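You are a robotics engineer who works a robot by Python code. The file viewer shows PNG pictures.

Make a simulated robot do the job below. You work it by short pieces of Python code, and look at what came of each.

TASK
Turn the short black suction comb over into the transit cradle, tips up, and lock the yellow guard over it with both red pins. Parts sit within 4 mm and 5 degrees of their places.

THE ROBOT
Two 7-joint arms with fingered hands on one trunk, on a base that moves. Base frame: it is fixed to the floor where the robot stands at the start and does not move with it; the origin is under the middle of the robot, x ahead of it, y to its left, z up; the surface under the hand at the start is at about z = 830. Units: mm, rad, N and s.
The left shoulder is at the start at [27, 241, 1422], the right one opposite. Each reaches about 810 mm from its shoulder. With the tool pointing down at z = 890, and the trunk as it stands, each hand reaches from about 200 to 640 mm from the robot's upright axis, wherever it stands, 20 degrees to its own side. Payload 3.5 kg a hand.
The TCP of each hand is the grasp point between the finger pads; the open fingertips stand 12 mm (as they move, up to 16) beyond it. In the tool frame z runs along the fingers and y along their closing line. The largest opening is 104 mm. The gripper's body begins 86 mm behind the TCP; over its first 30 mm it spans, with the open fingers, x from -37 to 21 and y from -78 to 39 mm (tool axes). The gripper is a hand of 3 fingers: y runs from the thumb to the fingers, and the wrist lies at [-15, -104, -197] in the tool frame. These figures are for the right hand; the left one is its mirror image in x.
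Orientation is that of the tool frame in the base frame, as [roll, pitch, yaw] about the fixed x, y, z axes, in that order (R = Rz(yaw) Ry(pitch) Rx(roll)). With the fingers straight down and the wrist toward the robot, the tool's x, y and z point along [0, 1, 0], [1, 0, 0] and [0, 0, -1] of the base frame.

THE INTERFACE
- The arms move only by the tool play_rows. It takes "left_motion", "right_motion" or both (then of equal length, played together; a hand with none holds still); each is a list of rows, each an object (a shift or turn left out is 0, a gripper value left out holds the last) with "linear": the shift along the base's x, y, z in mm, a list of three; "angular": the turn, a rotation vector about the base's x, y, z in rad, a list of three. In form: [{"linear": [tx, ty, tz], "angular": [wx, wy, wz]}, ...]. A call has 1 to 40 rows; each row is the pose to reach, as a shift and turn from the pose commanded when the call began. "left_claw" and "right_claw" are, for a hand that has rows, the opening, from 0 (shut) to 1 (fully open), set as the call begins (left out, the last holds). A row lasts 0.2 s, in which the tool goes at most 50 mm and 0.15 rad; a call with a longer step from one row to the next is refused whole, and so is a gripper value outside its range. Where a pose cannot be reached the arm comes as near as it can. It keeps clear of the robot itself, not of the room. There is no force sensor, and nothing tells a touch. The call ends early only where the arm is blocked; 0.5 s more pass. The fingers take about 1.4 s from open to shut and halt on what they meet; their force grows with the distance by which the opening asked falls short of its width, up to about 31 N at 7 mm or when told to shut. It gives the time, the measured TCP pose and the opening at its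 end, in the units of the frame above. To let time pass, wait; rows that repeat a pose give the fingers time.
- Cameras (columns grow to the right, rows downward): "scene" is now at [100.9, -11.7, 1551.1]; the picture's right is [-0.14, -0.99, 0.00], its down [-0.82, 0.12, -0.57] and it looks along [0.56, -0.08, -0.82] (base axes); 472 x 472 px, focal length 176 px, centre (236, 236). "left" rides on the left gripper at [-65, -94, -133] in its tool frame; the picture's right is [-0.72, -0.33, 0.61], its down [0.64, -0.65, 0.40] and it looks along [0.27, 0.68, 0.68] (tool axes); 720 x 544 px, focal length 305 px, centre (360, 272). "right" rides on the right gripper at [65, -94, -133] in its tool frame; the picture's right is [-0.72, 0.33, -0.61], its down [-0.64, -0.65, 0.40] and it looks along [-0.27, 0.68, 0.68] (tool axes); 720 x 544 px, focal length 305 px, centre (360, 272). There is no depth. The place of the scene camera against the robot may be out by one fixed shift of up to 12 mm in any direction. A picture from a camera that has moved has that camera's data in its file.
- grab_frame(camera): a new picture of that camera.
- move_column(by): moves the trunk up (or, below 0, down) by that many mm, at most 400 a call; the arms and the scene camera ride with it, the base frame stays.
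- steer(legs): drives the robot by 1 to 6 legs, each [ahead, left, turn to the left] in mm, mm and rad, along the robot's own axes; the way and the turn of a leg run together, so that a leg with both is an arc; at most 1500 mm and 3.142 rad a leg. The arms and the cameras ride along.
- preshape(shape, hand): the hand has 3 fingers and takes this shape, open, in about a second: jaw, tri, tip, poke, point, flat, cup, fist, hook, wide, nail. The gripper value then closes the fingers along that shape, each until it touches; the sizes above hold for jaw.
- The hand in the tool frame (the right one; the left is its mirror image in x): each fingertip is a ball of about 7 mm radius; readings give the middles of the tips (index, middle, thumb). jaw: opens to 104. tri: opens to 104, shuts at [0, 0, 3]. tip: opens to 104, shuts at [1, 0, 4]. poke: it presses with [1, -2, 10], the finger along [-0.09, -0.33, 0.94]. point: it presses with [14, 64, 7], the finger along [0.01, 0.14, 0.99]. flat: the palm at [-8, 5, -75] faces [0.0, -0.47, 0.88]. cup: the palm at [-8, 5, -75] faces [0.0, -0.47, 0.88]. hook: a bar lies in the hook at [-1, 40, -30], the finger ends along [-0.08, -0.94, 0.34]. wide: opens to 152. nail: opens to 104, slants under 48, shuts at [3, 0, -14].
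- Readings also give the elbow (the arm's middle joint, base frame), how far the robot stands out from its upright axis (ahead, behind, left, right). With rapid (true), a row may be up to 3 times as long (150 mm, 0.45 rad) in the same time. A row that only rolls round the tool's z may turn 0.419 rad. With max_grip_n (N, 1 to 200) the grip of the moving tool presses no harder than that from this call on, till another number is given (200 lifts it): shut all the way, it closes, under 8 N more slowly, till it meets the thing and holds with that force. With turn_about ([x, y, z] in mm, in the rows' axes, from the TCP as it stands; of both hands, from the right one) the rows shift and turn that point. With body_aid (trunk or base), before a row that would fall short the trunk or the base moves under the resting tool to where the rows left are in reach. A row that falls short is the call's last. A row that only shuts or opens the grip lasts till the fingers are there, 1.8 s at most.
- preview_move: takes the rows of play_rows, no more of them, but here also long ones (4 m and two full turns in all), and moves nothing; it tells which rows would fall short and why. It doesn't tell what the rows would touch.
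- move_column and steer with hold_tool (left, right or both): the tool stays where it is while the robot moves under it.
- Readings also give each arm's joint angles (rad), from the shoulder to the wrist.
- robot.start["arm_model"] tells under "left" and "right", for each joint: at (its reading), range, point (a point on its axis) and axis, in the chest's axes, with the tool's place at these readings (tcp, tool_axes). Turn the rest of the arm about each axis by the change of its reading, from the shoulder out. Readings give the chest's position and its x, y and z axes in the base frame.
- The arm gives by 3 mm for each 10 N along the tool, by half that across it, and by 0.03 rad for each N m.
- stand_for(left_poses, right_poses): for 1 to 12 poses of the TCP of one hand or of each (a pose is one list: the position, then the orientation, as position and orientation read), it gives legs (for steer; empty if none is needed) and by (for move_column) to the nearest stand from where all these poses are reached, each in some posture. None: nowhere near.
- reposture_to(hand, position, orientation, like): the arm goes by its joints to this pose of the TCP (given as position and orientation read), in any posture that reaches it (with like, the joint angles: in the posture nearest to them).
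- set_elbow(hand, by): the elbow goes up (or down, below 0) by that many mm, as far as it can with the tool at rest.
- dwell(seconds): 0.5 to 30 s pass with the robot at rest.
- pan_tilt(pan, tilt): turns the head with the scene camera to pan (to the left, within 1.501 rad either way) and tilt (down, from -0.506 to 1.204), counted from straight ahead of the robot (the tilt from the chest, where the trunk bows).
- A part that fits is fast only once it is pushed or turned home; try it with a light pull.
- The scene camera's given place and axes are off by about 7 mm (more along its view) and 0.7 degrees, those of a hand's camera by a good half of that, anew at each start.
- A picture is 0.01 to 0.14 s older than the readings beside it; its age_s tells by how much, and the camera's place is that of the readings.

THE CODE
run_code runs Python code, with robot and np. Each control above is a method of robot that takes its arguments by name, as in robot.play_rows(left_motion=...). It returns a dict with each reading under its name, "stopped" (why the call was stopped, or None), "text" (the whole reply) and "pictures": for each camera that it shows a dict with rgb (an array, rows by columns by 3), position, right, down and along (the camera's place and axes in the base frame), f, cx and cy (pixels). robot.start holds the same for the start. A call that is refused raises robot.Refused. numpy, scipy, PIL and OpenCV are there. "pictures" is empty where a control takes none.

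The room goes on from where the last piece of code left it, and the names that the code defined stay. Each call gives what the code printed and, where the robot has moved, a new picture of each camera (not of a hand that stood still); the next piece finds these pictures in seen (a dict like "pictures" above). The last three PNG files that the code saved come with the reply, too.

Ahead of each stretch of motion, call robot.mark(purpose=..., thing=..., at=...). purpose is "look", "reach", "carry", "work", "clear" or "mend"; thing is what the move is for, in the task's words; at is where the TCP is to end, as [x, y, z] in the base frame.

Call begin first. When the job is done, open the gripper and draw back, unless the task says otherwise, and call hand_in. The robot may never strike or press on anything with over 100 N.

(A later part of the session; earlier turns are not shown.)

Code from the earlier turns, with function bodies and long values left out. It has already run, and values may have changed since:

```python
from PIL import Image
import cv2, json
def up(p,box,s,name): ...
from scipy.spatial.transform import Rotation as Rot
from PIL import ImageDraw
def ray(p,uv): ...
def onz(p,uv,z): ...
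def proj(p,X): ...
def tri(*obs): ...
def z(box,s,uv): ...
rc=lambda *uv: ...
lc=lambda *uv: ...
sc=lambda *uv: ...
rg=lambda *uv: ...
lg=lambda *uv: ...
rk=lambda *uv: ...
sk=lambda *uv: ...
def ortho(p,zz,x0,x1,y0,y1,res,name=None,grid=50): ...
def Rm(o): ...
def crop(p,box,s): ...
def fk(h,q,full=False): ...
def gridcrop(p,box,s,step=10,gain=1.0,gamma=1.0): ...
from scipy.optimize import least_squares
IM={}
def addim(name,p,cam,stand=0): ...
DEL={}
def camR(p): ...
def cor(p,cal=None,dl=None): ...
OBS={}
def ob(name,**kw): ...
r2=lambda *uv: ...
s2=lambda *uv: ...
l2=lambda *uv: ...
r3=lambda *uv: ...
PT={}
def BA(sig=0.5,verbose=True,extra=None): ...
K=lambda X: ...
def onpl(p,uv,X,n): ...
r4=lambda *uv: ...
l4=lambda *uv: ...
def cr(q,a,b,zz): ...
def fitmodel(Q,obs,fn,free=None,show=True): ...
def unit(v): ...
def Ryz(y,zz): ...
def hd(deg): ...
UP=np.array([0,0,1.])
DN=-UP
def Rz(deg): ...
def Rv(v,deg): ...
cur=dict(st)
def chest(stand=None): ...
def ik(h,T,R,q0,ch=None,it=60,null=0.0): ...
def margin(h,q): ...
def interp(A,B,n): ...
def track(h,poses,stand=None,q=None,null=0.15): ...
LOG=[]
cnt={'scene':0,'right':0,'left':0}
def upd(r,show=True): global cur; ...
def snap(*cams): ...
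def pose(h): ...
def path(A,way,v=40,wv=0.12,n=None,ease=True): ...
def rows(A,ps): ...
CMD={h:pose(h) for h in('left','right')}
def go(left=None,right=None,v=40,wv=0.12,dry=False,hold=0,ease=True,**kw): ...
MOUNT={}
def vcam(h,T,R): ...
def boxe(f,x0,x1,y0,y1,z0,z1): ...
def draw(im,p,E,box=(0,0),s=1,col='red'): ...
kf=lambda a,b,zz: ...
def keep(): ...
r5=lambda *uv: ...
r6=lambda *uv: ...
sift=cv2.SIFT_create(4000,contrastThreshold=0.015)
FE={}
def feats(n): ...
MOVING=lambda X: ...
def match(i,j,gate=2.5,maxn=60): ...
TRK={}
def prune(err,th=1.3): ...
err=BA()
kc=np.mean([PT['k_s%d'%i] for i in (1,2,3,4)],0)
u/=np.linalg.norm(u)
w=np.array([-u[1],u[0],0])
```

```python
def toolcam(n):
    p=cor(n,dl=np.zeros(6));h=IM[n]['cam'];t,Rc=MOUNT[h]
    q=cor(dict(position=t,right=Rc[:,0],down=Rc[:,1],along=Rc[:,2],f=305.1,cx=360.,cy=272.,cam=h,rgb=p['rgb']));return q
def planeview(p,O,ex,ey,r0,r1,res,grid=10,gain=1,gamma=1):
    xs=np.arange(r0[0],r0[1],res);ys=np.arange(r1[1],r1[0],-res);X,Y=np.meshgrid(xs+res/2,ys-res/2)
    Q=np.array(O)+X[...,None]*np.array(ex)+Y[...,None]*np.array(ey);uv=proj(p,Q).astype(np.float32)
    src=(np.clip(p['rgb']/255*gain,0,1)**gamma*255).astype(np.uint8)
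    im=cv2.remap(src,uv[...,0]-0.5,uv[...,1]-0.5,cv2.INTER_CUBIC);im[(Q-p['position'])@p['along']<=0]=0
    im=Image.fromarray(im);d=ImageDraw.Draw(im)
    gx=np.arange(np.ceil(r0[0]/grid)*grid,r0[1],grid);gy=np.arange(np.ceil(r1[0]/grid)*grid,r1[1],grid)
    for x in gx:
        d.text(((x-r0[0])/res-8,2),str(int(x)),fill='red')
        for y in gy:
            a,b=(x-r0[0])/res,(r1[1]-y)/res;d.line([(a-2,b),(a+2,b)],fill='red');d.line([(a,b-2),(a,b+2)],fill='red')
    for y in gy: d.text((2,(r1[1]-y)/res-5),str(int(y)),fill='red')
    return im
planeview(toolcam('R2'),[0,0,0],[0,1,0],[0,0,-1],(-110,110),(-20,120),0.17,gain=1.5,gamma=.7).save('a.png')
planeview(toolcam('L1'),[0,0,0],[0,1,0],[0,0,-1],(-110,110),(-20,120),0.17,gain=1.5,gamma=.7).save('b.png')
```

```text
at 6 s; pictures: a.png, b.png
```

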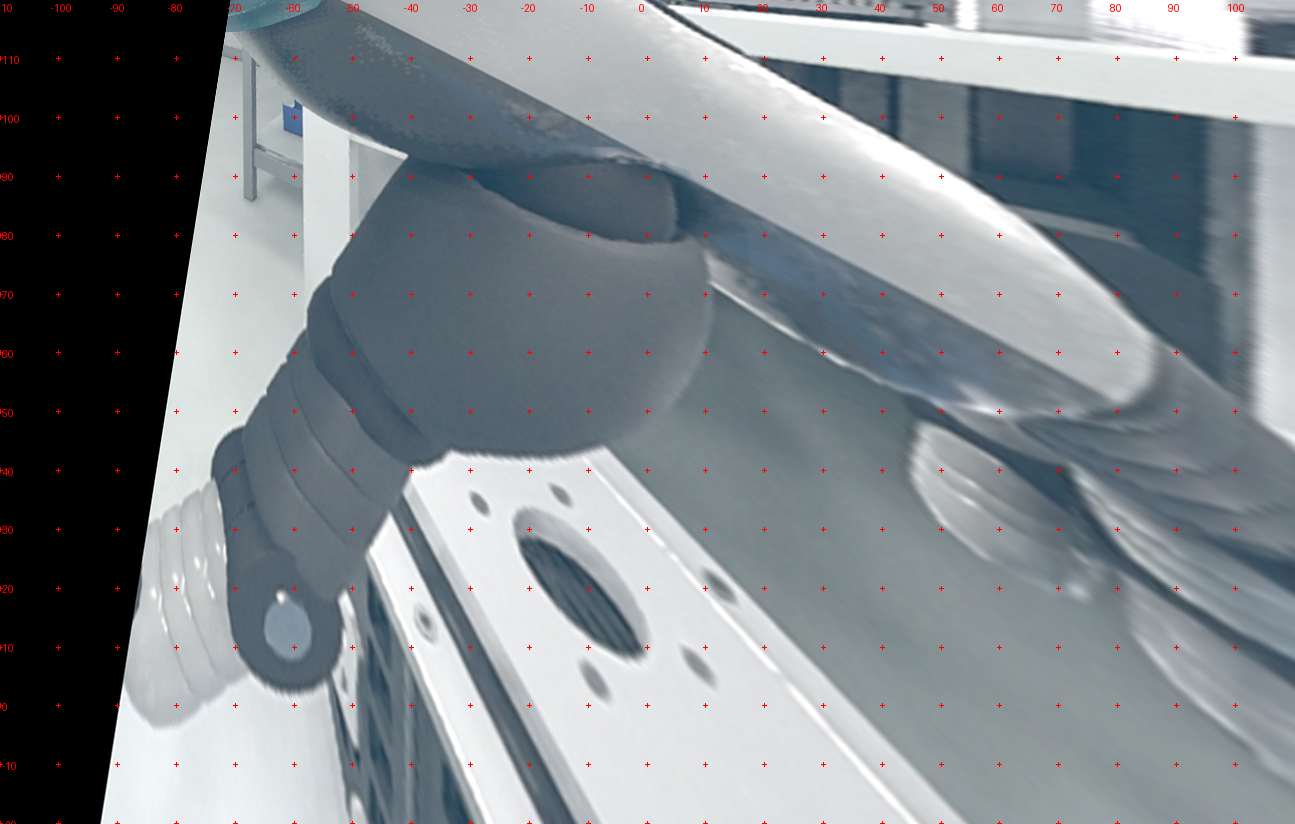

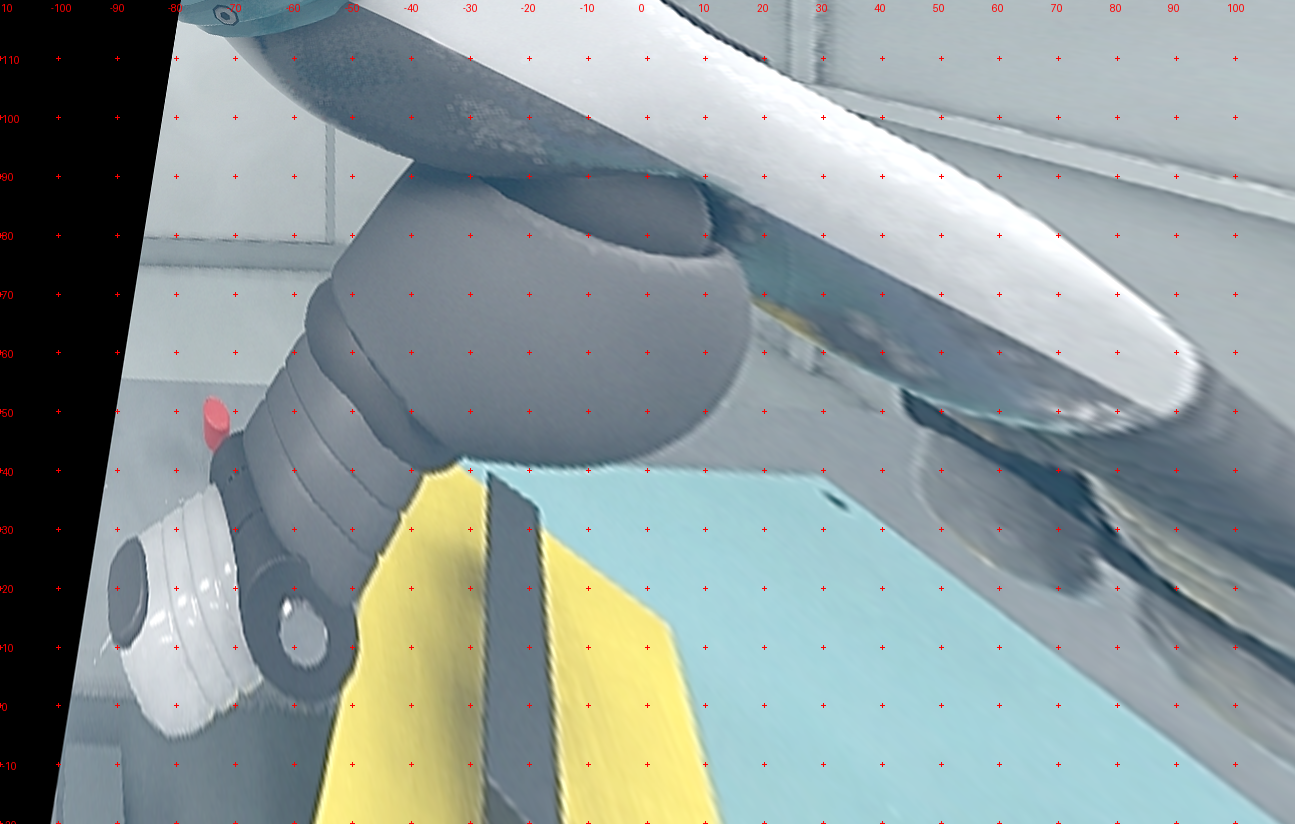

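```python
def sync(*hs):
    for h in hs or ('left','right'): CMD[h]=pose(h)
sync()
Rg=Ryz(u,DN)
go(right=[([kc[0]+2,kc[1]+12,1060],Rg),([kc[0]-1*w[0],kc[1]-1*w[1],1030],Rg)],v=35,right_claw=0.97)
print(cur['right_fingertips'])
```

```text
t 7.6 stopped None []
  left [584.4, 153.0, 1186.1] [-3.14, 0.0, 1.485] w 151.9 q [0.534, 0.335, -0.269, 2.105, 0.297, -1.869, 0.414]
  right [476.3, -636.1, 1030.1] [3.139, 0.005, 0.563] w 148.1 q [0.202, 0.506, 0.368, 1.506, 0.068, -1.304, 0.546]
  right off [-0.3 -2.9  0.1] mrad [-4.9  2.8 -0.7]
[[5.5, 79.5, -11.6], [-11.0, 80.6, -10.9], [-0.1, -80.6, -12.6]]
at 8 s; pictures: scene, right
```

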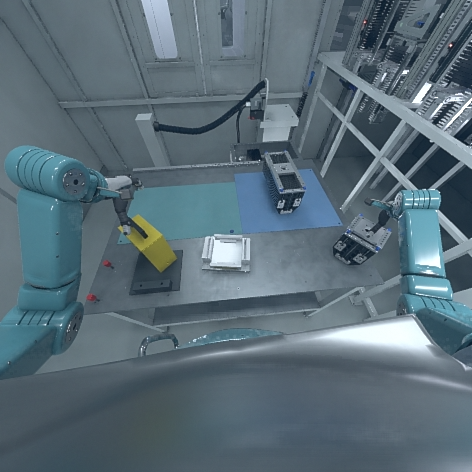

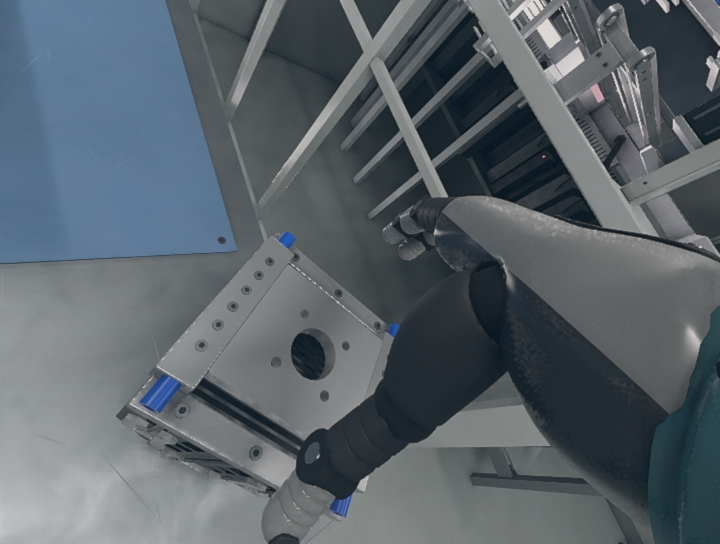

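```python
print(keep())
r=robot.grab_frame(camera='right');print(r['text'],r.keys())
def campose(p,h):
    t,Rc=MOUNT[h];R=camR(p)@Rc.T;return np.array(p['position'])-R@t,R
for n in('R2','R3'): T,R=campose(IM[n],'right');print(n,T,np.round(Rot.from_matrix(R).as_euler('xyz'),3).tolist())
gridcrop(IM['R3'],(110,222,410,522),4.5,gain=1.4,gamma=0.8).save('a.png')
```

```text
['S3', 'R3', 'L3']
taken dict_keys(['stopped', 'text', 'taken', 'pictures'])
R2 [ 491.5 -531.1 1103.2] [-3.137, -0.005, 0.628]
R3 [ 478.3 -635.1 1029.3] [3.139, 0.004, 0.564]
at 8 s; pictures: a.png
```

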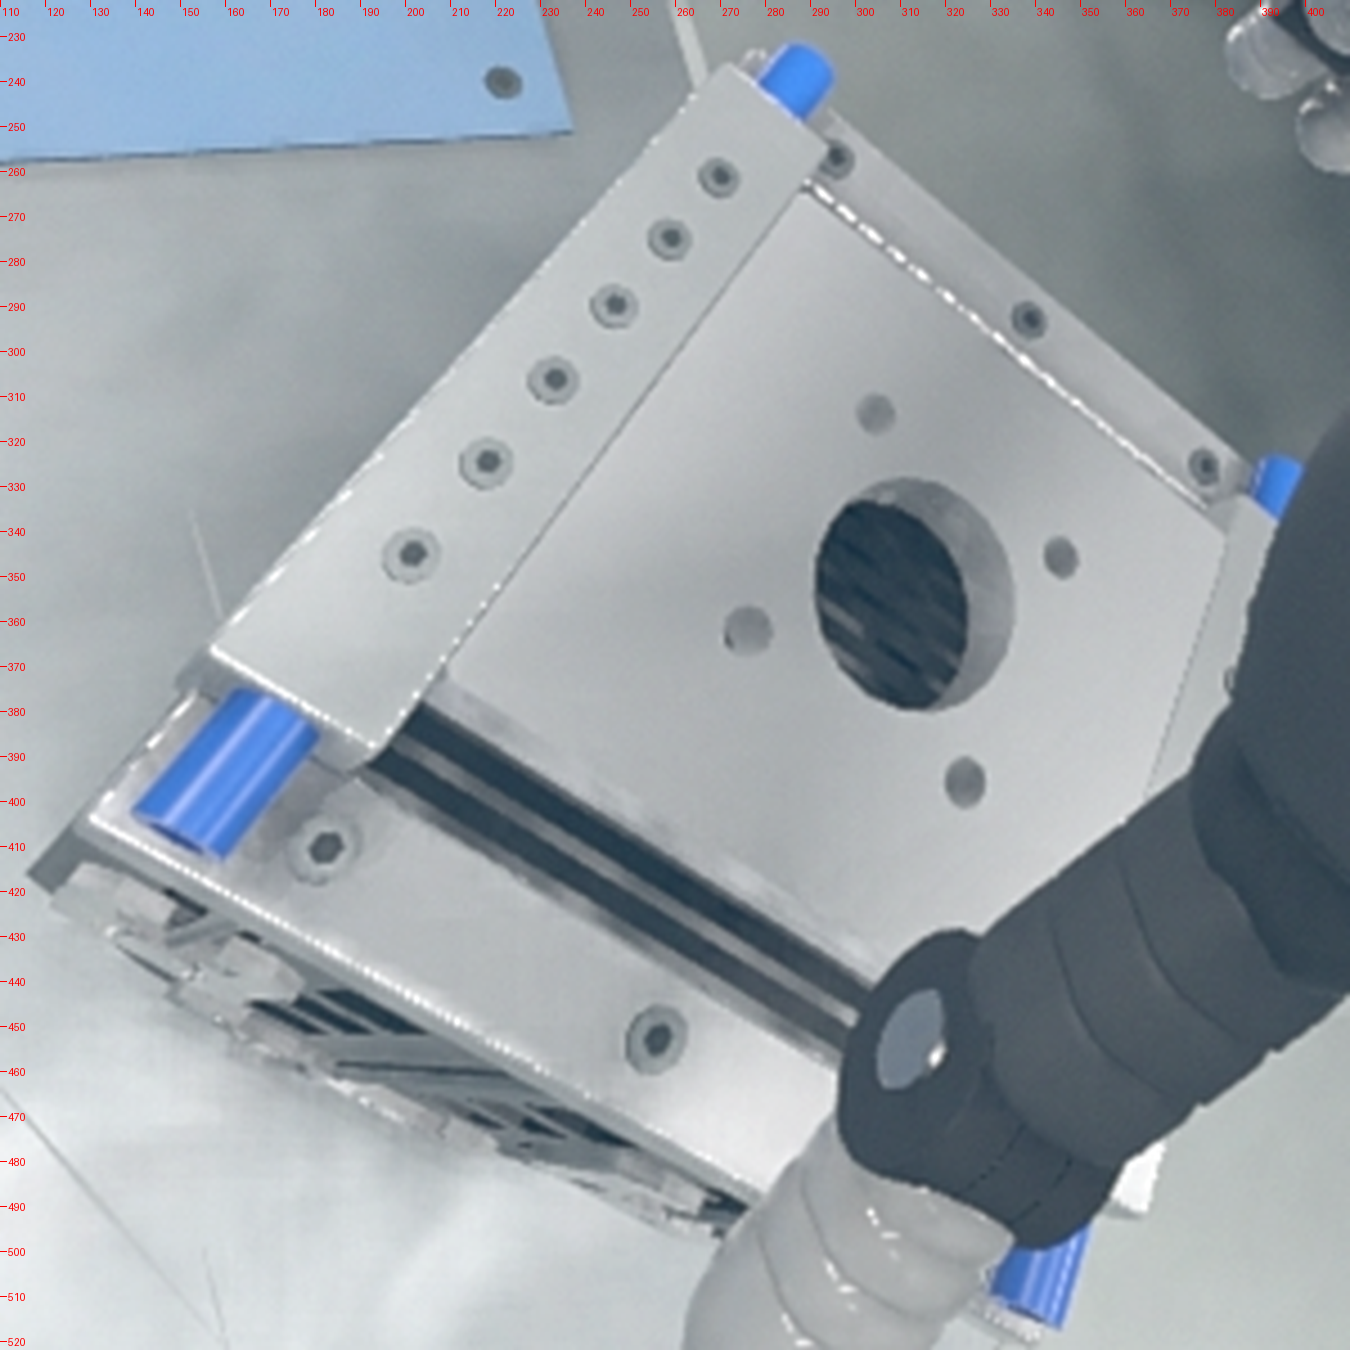

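```python
r7=lambda *uv:z((110,222),4.5,uv)
ob('k_s1',R3=r7(748,631));ob('k_s2',R3=r7(875,413));ob('k_s3',R3=r7(1060,557));ob('k_s4',R3=r7(965,782))
ob('k_m1',R3=r7(411,555));ob('k_m6',R3=r7(719,177));ob('k_e1',R3=r7(324,849));ob('k_e2',R3=r7(656,1040));ob('k_e5',R3=r7(1028,320))
ob('k_mc1',R3=r7(209,649));ob('k_mc2',R3=r7(374,749));ob('k_mc3',R3=r7(731,62));ob('k_sh',R3=r7(25,873))
ob('k_barc',R3=r7(88,819),R2=r5(373,767),R1=r6(730,374));ob('k_plc',R3=r7(447,672),R2=r5(649,669));ob('k_plc2',R3=r7(805,184),R2=r5(915,210));ob('k_mc4',R3=r7(829,149),R2=r5(937,171),R1=r6(1157,258))
ob('bmat_dot',R3=r7(504,82));ob('bmat_c2',R3=r7(574,132))
print(match('R2','R3'),match('S3','R3'))
err=BA();print(prune(err));err=BA()
kc=np.mean([PT['k_s%d'%i] for i in (1,2,3,4)],0)
u=PT['k_m6']-PT['k_m1']+PT['k_e5']-PT['k_e2'];u[2]=0;u/=np.linalg.norm(u);w=np.array([-u[1],u[0],0]);print(kc,np.degrees(np.arctan2(u[1],u[0])))
for n in PT:
    if n[:2]=='k_': print(n,K(PT[n]),round(err[n],1))
for n in('thole','bmat_dot','matdot1','disc','tray1','c_plateFL'): print(n,PT[n])
print(DEL['R3'],DEL['R2'])
# thumb and finger tips as the camera sees them
tc=toolcam('R3');im=crop(IM['R3'],(240,180,460,544),3);d=ImageDraw.Draw(im)
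for f in cur['right_fingertips']:
    X=np.array(f);uv=proj(tc,X);rr=7*305/((X-tc['position'])@tc['along'])*3;a,b=(uv[0]-240)*3,(uv[1]-180)*3;d.ellipse([a-rr,b-rr,a+rr,b+rr],outline='red')
im.save('a.png')
```

```text
29 0
scene [3.8 2.5 0.9] [-0.  -6.7  1.1] sd [2.7 2.7 2.4] [3.1 2.9 2.5]
right [ 2.8 -2.7  4.4] [-0.7  0.5  2. ] sd [1.9 2.  2. ] [2.3 2.  2.4]
left [ 0.3  2.4 -2.4] [ 1.3  1.8 -0.7] sd [2.4 2.  2.4] [2.7 2.6 2.2]
n 301 median err 0.25055776956806736 cost 376.37235721181156 m-n 513
10
scene [2.7 2.6 1. ] [ 0.4 -5.8  1.3] sd [2.7 2.7 2.4] [3.1 2.9 2.5]
right [ 2.8 -2.9  4.4] [-0.6  0.7  2.2] sd [1.9 2.  2. ] [2.3 2.  2.4]
left [ 0.6  2.1 -2.6] [ 1.   0.8 -0.7] sd [2.4 2.  2.4] [2.7 2.7 2.2]
n 291 median err 0.24997024917759988 cost 282.2342789250561 m-n 503
[ 478.1 -632.   999.8] -57.22724542511433
k_s1 [-17.6  17.7 999.7] 0.2
k_s2 [ 17.9  17.6 999.7] 0.3
k_s3 [ 17.6 -17.7 999.8] 0.4
k_s4 [ -17.9  -17.6 1000. ] 0.1
k_m1 [ -32.    54.5 1000.4] 0.2
k_m6 [  31.7   54.5 1000.9] 0.4
k_b1 [-58.1  55.3 995.7] 0.1
k_b2 [ 59.   54.6 997.2] 0.1
k_e1 [-57.   42.  989.4] 0.5
k_e2 [-57.    0.1 989.4] 0.3
k_p1 [-63.9  49.9 898.4] 0.4
k_p2 [-63.1  35.5 897.8] 0.6
k_sh [-60.5  62.5 877.5] 0.4
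k_root [-64.8  62.6 980.3] 0.5
k_e5 [ 56.7   0.2 989.9] 0.2
k_mc1 [-49.2  63.7 999.3] 1.4
k_mc2 [ -49.4   45.2 1000.2] 0.5
k_mc3 [ 50.7  63.5 999. ] 0.4
k_barc [-64.   61.8 987.4] 1.1
k_plc [-39.7  43.9 999.8] 0.2
k_plc2 [ 41.4  44.4 999.7] 0.2
k_mc4 [ 49.5  44.6 999.7] 0.4
thole [458.7 178.9 837.8]
bmat_dot [ 638.7 -689.7  831.1]
matdot1 [764.5 396.  845.4]
disc [ 706.7 -132.5  841.8]
tray1 [468.  132.4 845. ]
c_plateFL [534.7  32.1 851.3]
[-0.2 -0.3  0.4 -0.  -0.  -0. ] [ 0.1  0.3 -0.4  0.   0.   0. ]
at 8 s; pictures: a.png
```

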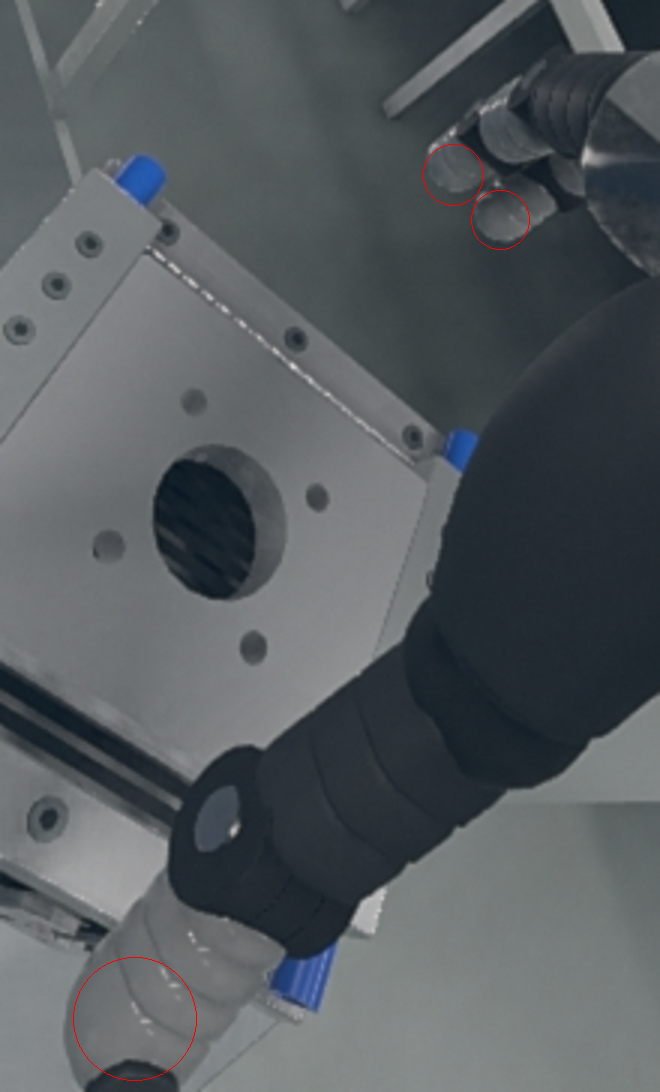

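```python
sync('right')
Rg=Ryz(u,DN);Tg=np.array([kc[0],kc[1],980.])+1.0*w
robot.mark(purpose='reach',thing='short black suction comb',at=[float(x) for x in Tg])
go(right=[(Tg+[0,0,20],Rg),(Tg,Rg)],v=22)
def grip(h,val,**kw):
    r=robot.play_rows(**{h+'_motion':[{'linear':[0,0,0],'angular':[0,0,0]}],h+'_claw':val},**kw);upd(r);print(cur[h+'_fingertips'])
    return r
T,R=pose('right')
if np.linalg.norm(T-Tg)<4:
    r=grip('right',0.0);print(r['text'])
```

```text
t 8.8 stopped None []
  left [584.3, 153.2, 1186.2] [-3.14, 0.0, 1.485] w 151.9 q [0.534, 0.335, -0.269, 2.105, 0.297, -1.869, 0.414]
  right [479.0, -631.8, 979.9] [3.139, 0.006, 0.57] w 148.1 q [0.194, 0.464, 0.344, 1.375, 0.03, -1.147, 0.567]
  right off [ 0.1 -0.3 -0.1] mrad [-5.4  3.6 -2. ]
t 10.8 stopped None []
  left [584.2, 153.1, 1186.2] [-3.14, 0.0, 1.485] w 151.9 q [0.534, 0.335, -0.269, 2.105, 0.297, -1.869, 0.414]
  right [479.4, -632.7, 982.0] [-3.141, -0.003, 0.573] w 122.7 q [0.195, 0.468, 0.349, 1.377, 0.044, -1.15, 0.559]
[[6.1, 66.9, -2.0], [-11.9, 65.6, -1.1], [1.2, -72.8, -4.7]]
clock: 10.8
left_position: [584.2, 153.1, 1186.2]
left_orientation: [-3.14, 0.0, 1.485]
left_grip_width: 151.9
left_shape: wide
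left_fingertips: [[-5.7, 81.3, -14.1], [11.0, 82.2, -12.7], [0.3, -82.9, -15.3]]
left_joint angles: [0.534, 0.335, -0.269, 2.105, 0.297, -1.869, 0.414]
left_elbow: [321.8, 293.5, 1185.7]
right_position: [479.4, -632.7, 982.0]
right_orientation: [-3.141, -0.003, 0.573]
right_grip_width: 122.7
right_shape: wide
right_fingertips: [[6.1, 66.9, -2.0], [-11.9, 65.6, -1.1], [1.2, -72.8, -4.7]]
right_joint angles: [0.195, 0.468, 0.349, 1.377, 0.044, -1.15, 0.559]
right_elbow: [162.6, -414.2, 1166.8]
right joints allow a turn about the tool's z of: [1.396, -1.571]
trunk travel left (down, up): [-517.0, 237.0]
robot x, y, heading: [103.8, -17.7, -0.088]
stands out: [563.0, 240.0, 397.0, 653.0]
chest position: [107.7, -21.4, 1422.4]
chest axes: [[0.9961, -0.0862, -0.0183], [0.0862, 0.9963, 0.0], [0.0183, -0.0015, 0.9998]]
head pan, tilt: [-0.141, 0.967]
at 11 s; pictures: scene, right
```

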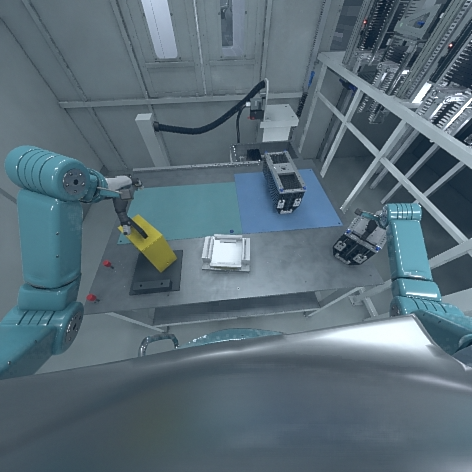

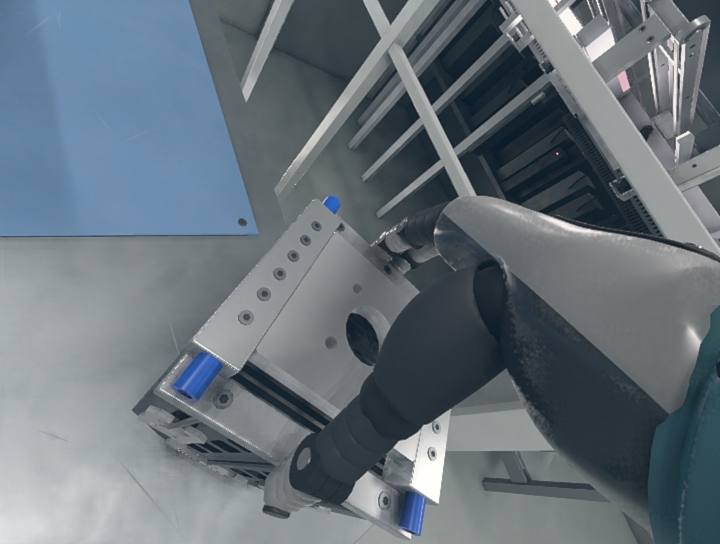

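```python
print(keep())
KM={'m%d'%i:np.array([-31.85+12.74*i,54.5,0.6]) for i in range(6)}
KM.update({'n%d'%i:np.array([-31.85+12.74*i,-54.5,0.6]) for i in range(2)})
KM.update(e1=np.array([-57,42,-10.3]),e3=np.array([-57,-42,-10.3]),s1=np.array([-17.7,17.7,0]),s2=np.array([17.7,17.7,0]),e4=np.array([57,42,-10.]))
def blob(p,uv,r=4,dark=True):
    g=cv2.cvtColor(p['rgb'],cv2.COLOR_RGB2GRAY).astype(np.float32);g=g if dark else -g
    s=cv2.GaussianBlur(g,(0,0),1.5)-cv2.GaussianBlur(g,(0,0),4.5)
    x,y=int(uv[0]),int(uv[1]);win=s[y-r:y+r+1,x-r:x+r+1];j,i=np.unravel_index(win.argmin(),win.shape);x+=i-r;y+=j-r
    dx=(s[y,x-1]-s[y,x+1])/(2*(s[y,x-1]-2*s[y,x]+s[y,x+1]));dy=(s[y-1,x]-s[y+1,x])/(2*(s[y-1,x]-2*s[y,x]+s[y+1,x]))
    return np.array([x+dx+.5,y+dy+.5])
def pnp(obs,T,R,prior=None):
    """obs: list of (camera, model point, uv)"""
    def f(x):
        R2=Rot.from_rotvec(x[3:]).as_matrix()@R
        r=[proj(c,T+x[:3]+R2@X)-uv for c,X,uv in obs]
        if prior is not None: r.append(x/np.array(prior)*0.3)
        return np.concatenate(r)
    r=least_squares(f,np.zeros(6),loss='soft_l1',f_scale=0.5,x_scale=[1,1,1,.01,.01,.01])
    return T+r.x[:3],Rot.from_rotvec(r.x[3:]).as_matrix()@R,np.linalg.norm(r.fun[:2*len(obs)].reshape(-1,2),axis=1)
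def comb_in_right(n,T,R,r=5):
    tc=toolcam(n)
    for rr in(r,3):
        obs=[(tc,X,blob(IM[n],proj(tc,T+R@X),rr)) for X in KM.values()]
        T,R,e=pnp(obs,T,R)
    print('comb top centre in tool',T,'tilt deg',np.degrees(Rot.from_matrix(R@KR0.T).as_rotvec()),'err',e)
    return T,R
KR0=np.array([[0,1,0],[1,0,0],[0,0,-1.]])
Tt,Rt=pose('right');Rk=np.stack([u,w,UP],1)
print('expected',Rt.T@(kc-Tt))
KT,KR=comb_in_right('R4',Rt.T@(kc-Tt),Rt.T@Rk,7)
im=gridcrop(IM['R4'],(120,185,470,544),3.5,gain=1.5,gamma=.75);tc=toolcam('R4');d=ImageDraw.Draw(im)
kh=lambda a,b,c:KT+KR@np.array([a,b,c])
draw(im,tc,boxe(kh,-64.5,64.5,-62.5,62.5,-20,-11),np.array([120,185]),3.5,'yellow')
for f in cur['right_fingertips']:
    X=np.array(f);uv=proj(tc,X);rr=7*305/((X-tc['position'])@tc['along'])*3.5;a,b=(uv[0]-120)*3.5,(uv[1]-185)*3.5;d.ellipse([a-rr,b-rr,a+rr,b+rr],outline='red')
    print('tip in comb frame',KR.T@(X-KT))
im.save('a.png')
```

```text
['S4', 'R4', 'L4']
expected [ -0.7  -1.3 -17.8]
comb top centre in tool [ -2.5  -1.8 -19.3] tilt deg [-0.  -0.3  0.3] err [0.2 0.  0.2 0.2 0.4 0.4 0.2 0.4 1.2 0.3 3.4 1.7 1.2]
tip in comb frame [ 68.6   9.1 -17.2]
tip in comb frame [ 67.4  -9.  -18.2]
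tip in comb frame [-71.1   3.4 -14.5]
at 11 s; pictures: a.png
```

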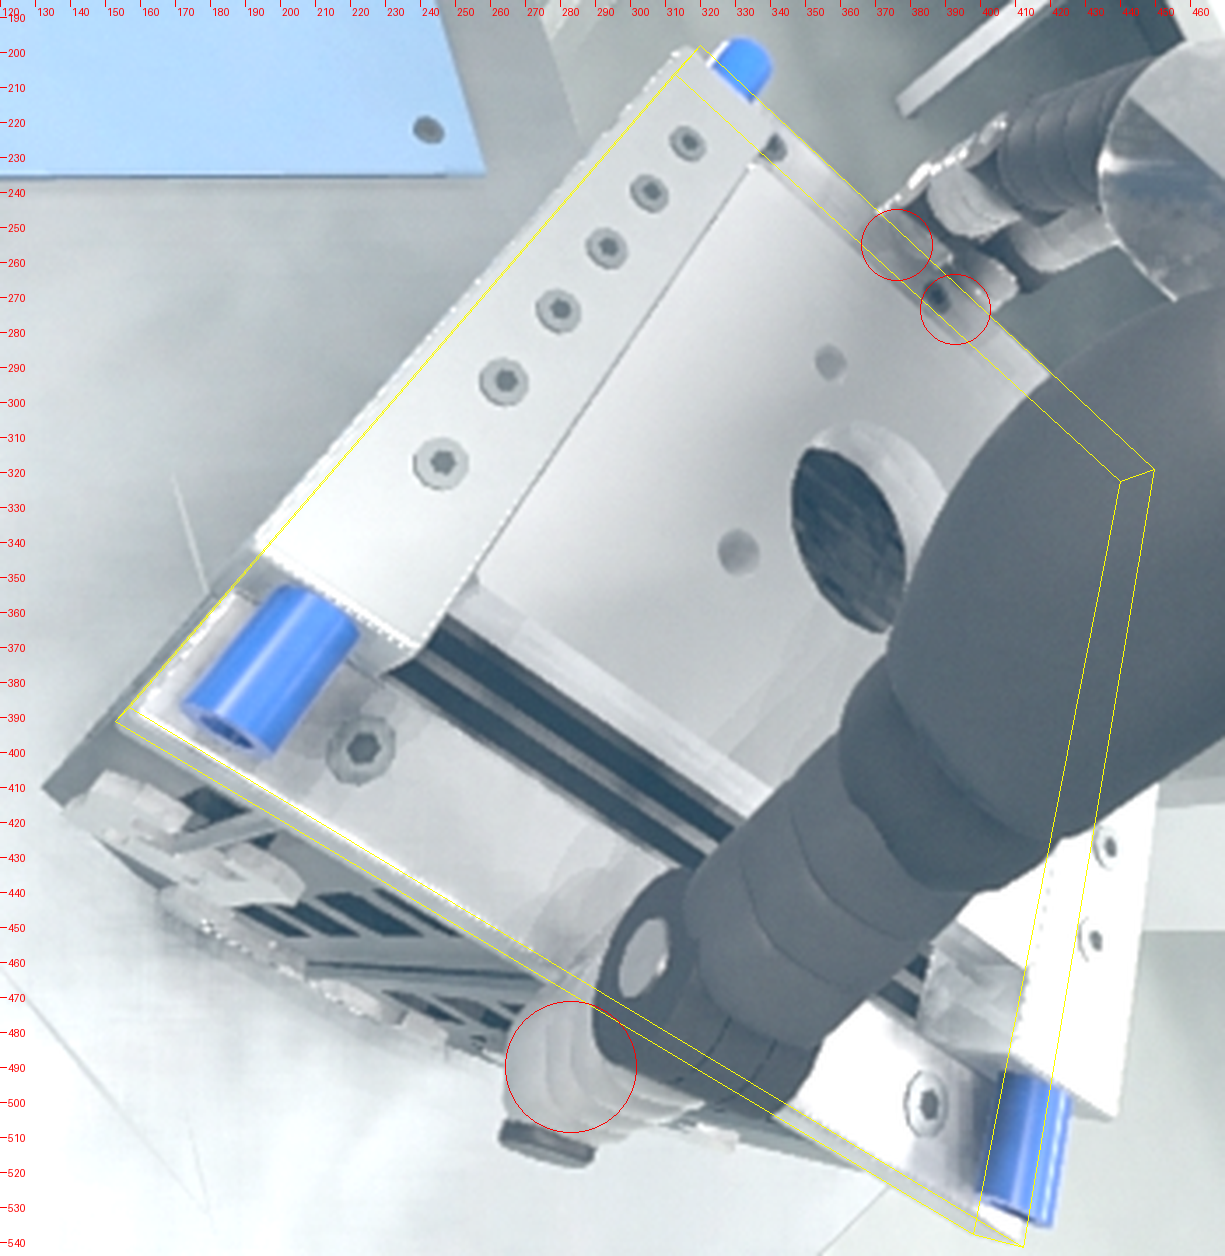

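```python
robot.mark(purpose='carry',thing='short black suction comb',at=[480,-150,1100])
T0,R0_=CMD['right']
go(right=[(T0+[0,0,22],R0_)],v=9)
print(cur['right_fingertips'])
n=snap('right')[0]
KT,KR=comb_in_right(n,KT,KR,7)
```

```text
t 12.1 stopped None []
  left [584.4, 152.7, 1186.1] [-3.14, 0.0, 1.485] w 151.9 q [0.534, 0.335, -0.269, 2.105, 0.297, -1.869, 0.414]
  right [478.6, -631.8, 996.8] [-3.13, 0.001, 0.571] w 93.0 q [0.199, 0.478, 0.354, 1.421, 0.058, -1.213, 0.548]
  right off [-0.3 -0.3 -5.2] mrad [ 9.2  7.1 -1. ]
[[6.9, 54.9, 3.6], [-10.7, 55.0, 4.1], [-0.7, -58.3, 1.5]]
['R5']
comb top centre in tool [ -2.7   0.5 -13.5] tilt deg [-12.8  -8.4   0.7] err [ 1.2  0.9  0.9  2.3  4.3  3.7  4.3  4.5  0.7  8.2  8.7 14.9 48.7]
at 12 s; pictures: scene, right
```

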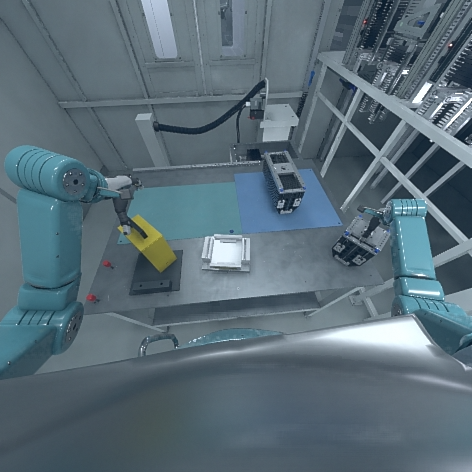

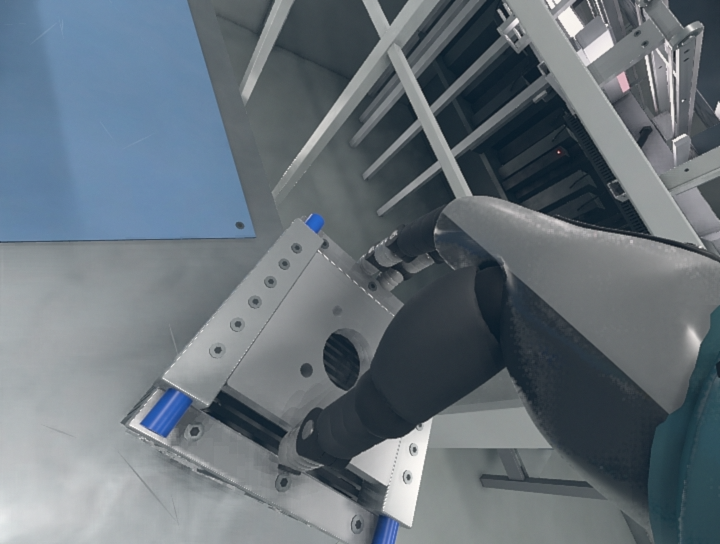

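```python
print(keep())
print(LOG[-3].keys())
im=gridcrop(IM['R6'],(110,200,460,544),3.8,gain=1.5,gamma=.75);im.save('a.png')
Tt,Rt=pose('right')
print('if still on table',Rt.T@(kc-Tt))
KT,KR=comb_in_right('R6',Rt.T@(kc-Tt),Rt.T@Rk,7)
print('world',Tt+Rt@KT,kc,np.degrees(Rot.from_matrix(Rt@KR@Rk.T).as_rotvec()))
for f in cur['right_fingertips']: print('tip in comb frame',KR.T@(np.array(f)-KT))
```

```text
['S5', 'R6', 'L5']
dict_keys(['stopped', 'text', 'clock', 'left_position', 'left_orientation', 'left_grip_width', 'left_shape', 'left_fingertips', 'left_joint angles', 'left_elbow', 'right_position', 'right_orientation', 'right_grip_width', 'right_shape', 'right_fingertips', 'right_joint angles', 'right_elbow', "right joints allow a turn about the tool's z of", 'trunk travel left (down, up)', 'robot x, y, heading', 'stands out', 'chest position', 'chest axes', 'head pan, tilt'])
if still on table [-0.5 -0.1 -3. ]
comb top centre in tool [-1.7 -3.2 -9.4] tilt deg [ 2.   2.9 -0.3] err [0.2 0.2 0.4 0.7 1.3 4.  5.4 7.8 0.8 2.2 7.5 3.4 1. ]
world [ 475.5 -630.1 1006.3] [ 478.1 -632.   999.8] [ 3.8 -0.9  0.2]
tip in comb frame [ 58.6   7.7 -11.4]
tip in comb frame [ 58.6  -9.9 -11. ]
tip in comb frame [-54.7   0.7 -12.9]
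at 12 s; pictures: a.png
```

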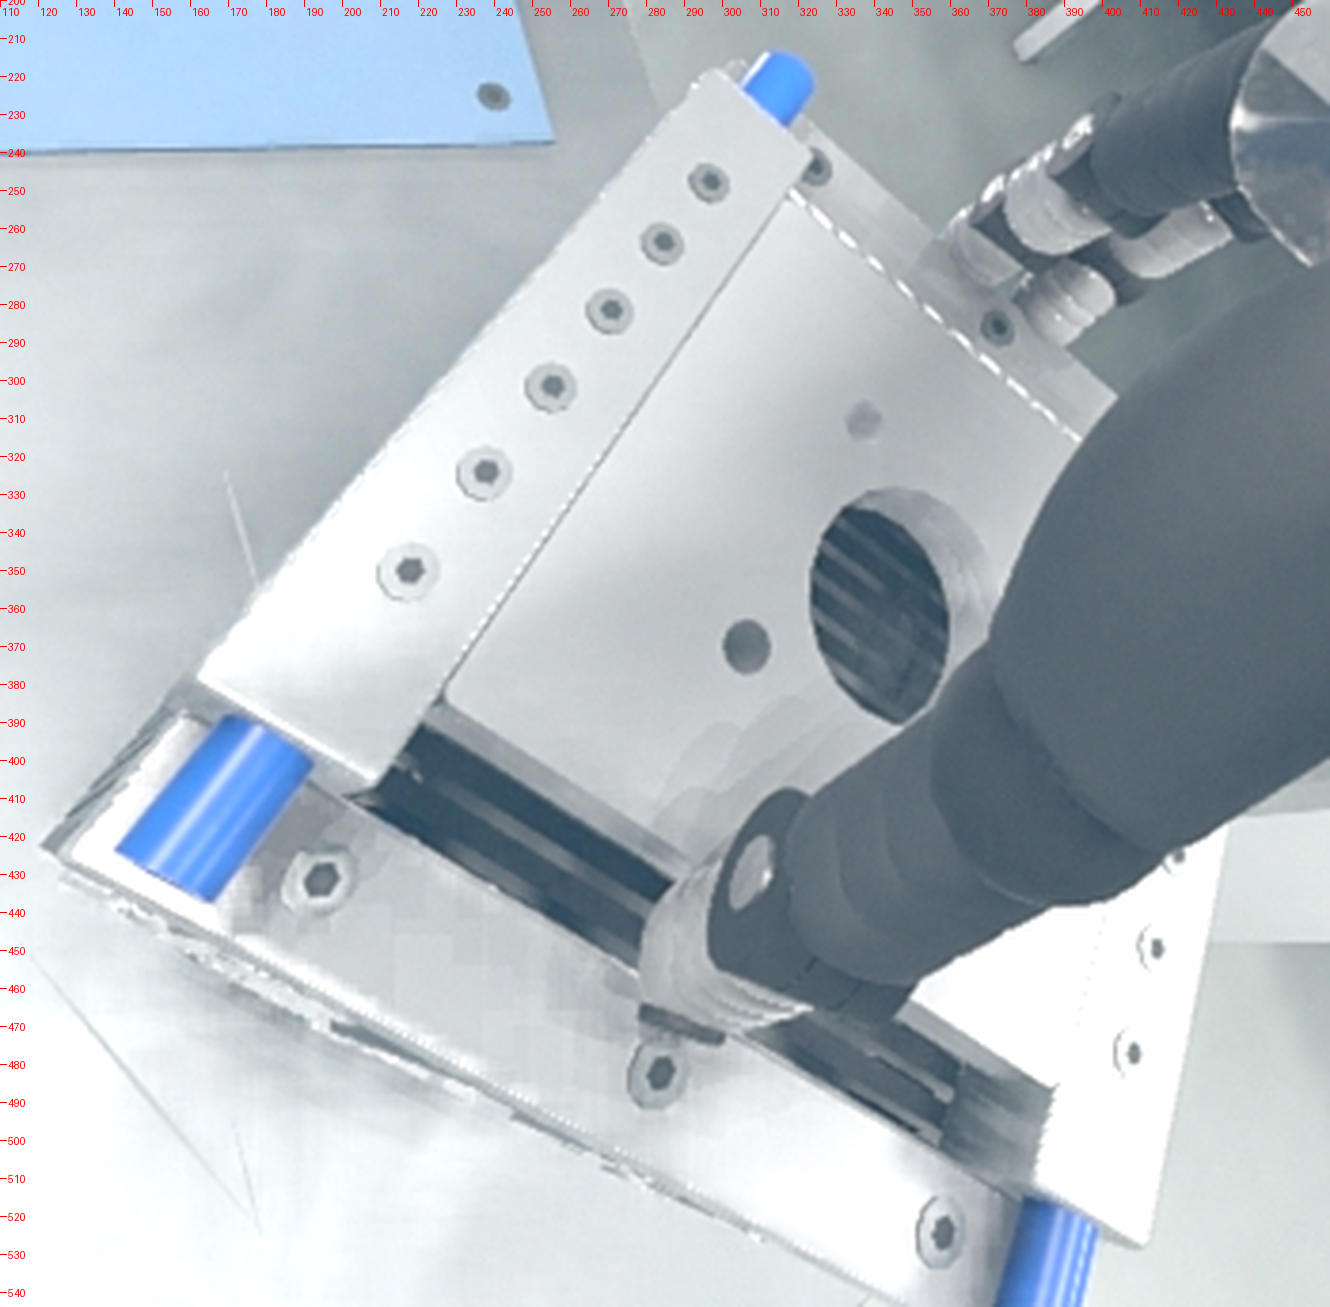

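```python
r8=lambda *uv:z((110,200),3.8,uv)
KM['e2']=np.array([-57,0,-10.3]);KM['e5']=np.array([57,0,-10.]);KM['n2']=np.array([-31.85+12.74*2,-54.5,.6])
pk=dict(m0=(409,571),m1=(485,472),m2=(552,386),m3=(610,310),m4=(663,243),m5=(710,182),e1=(320,880),e2=(659,1073),e3=(941,1232),e4=(816,168),e5=(998,327),s1=(746,647),s2=(863,421),n0=(1131,1053),n1=(1154,948))
tc=toolcam('R6')
KT,KR,e=pnp([(tc,KM[k],np.array(r8(*v))) for k,v in pk.items()],KT,KR);print(e)
print('tool',KT,np.degrees(Rot.from_matrix(KR@KR0.T).as_rotvec()))
Tc,Rc=campose(IM['R6'],'right');print(Tc,Tt)
print('world',Tc+Rc@KT,kc,'tilt',np.degrees(Rot.from_matrix(Rk.T@Rc@KR).as_rotvec()))
print('lowest corners',[ (Tc+Rc@(KT+KR@np.array([a,b,-168])))[2].round(1) for a in(-60,60) for b in(-33,33)])
for f in cur['right_fingertips']: print('tip in comb frame',KR.T@(np.array(f)-KT))
r=robot.preview_move(right_motion=[{'linear':[0,0,0]}]);print(r['text']);print(r.keys())
W=Image.new('RGB',(1400,700))
W.paste(gridcrop(IM['S4'],(325,200,395,270),10,gain=1.3,gamma=.75),(0,0));W.paste(gridcrop(IM['S5'],(325,200,395,270),10,gain=1.3,gamma=.75),(700,0));W.save('a.png')
```

```text
[0.3 0.1 0.2 0.2 0.1 0.2 0.1 0.1 0.3 0.8 0.2 0.3 0.3 0.1 0.1]
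tool [ -2.4 -12.8  -6.9] [-2.4  0.1 -0.2]
[ 479.9 -631.2  996.4] [ 478.6 -631.8  996.8]
world [ 470.9 -621.8 1003.4] [ 478.1 -632.   999.8] tilt [ 0.2 -1.7  0.3]
lowest corners [np.float64(833.6), np.float64(833.9), np.float64(837.1), np.float64(837.4)]
tip in comb frame [ 67.2   9.  -13.4]
tip in comb frame [ 67.2  -8.6 -13.9]
tip in comb frame [-45.8   1.9  -6.5]
every row is in reach
right fingertips at the last pose, as now bent (base frame): [[514.0, -674.0, 998.0], [500.0, -685.0, 998.0], [446.0, -583.0, 1000.0]]
dict_keys(['stopped', 'text', 'every row is in reach', 'right fingertips at the last pose, as now bent (base frame)', 'pictures'])
at 12 s; pictures: scene, a.png
```

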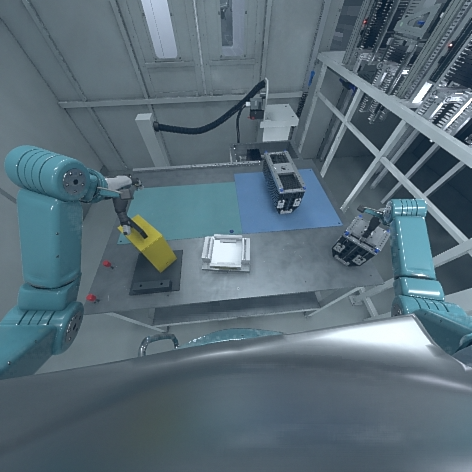

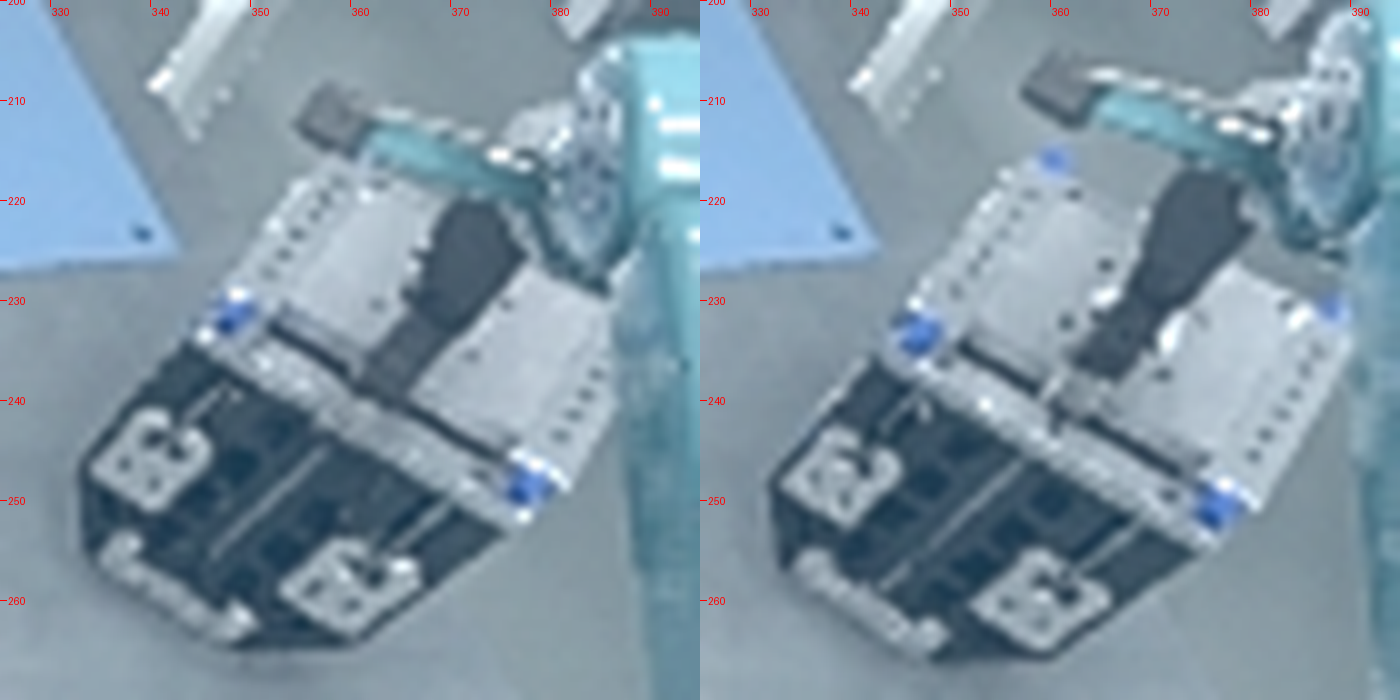

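```python
gridcrop(IM['R1'],(0,420,160,544),7,gain=1.5,gamma=.7).save('a.png')
p=cor('S1');im=gridcrop(p,(200,140,350,340),6.5,gain=1.2,gamma=.8);d=ImageDraw.Draw(im)
rd=[l for l in LOG if l.get('clock')==3.3][0];C=np.array(rd['chest axes']).T;c0=np.array(rd['chest position'])
T,R,pts,axs=fk('right',rd['right_joint angles'],True);pts=pts@C.T+c0;axs=axs@C.T
def circ(c,ax,r,n=24):
    e1=unit(np.cross(ax,[.3,.5,.8]));e2=np.cross(ax,e1);P_=[c+r*(np.cos(t)*e1+np.sin(t)*e2) for t in np.linspace(0,2*np.pi,n+1)];return list(zip(P_[:-1],P_[1:]))
E=circ(pts[5]+axs[5]*40,axs[5],35)+circ(pts[5]-axs[5]*40,axs[5],35)+[(pts[5],pts[4]),(pts[4],pts[3]),(pts[5],pts[6])]
draw(im,p,E,np.array([200,140]),6.5,'red')
Tt,Rt=np.array(rd['right_position']),Rm(rd['right_orientation'])
draw(im,p,boxe(lambda a,b,c:Tt+Rt@np.array([65+a,-94+b,-133+c]),-12,12,-12,12,-12,12),np.array([200,140]),6.5,'yellow')
im.save('b.png')
```

```text
at 12 s; pictures: a.png, b.png
```

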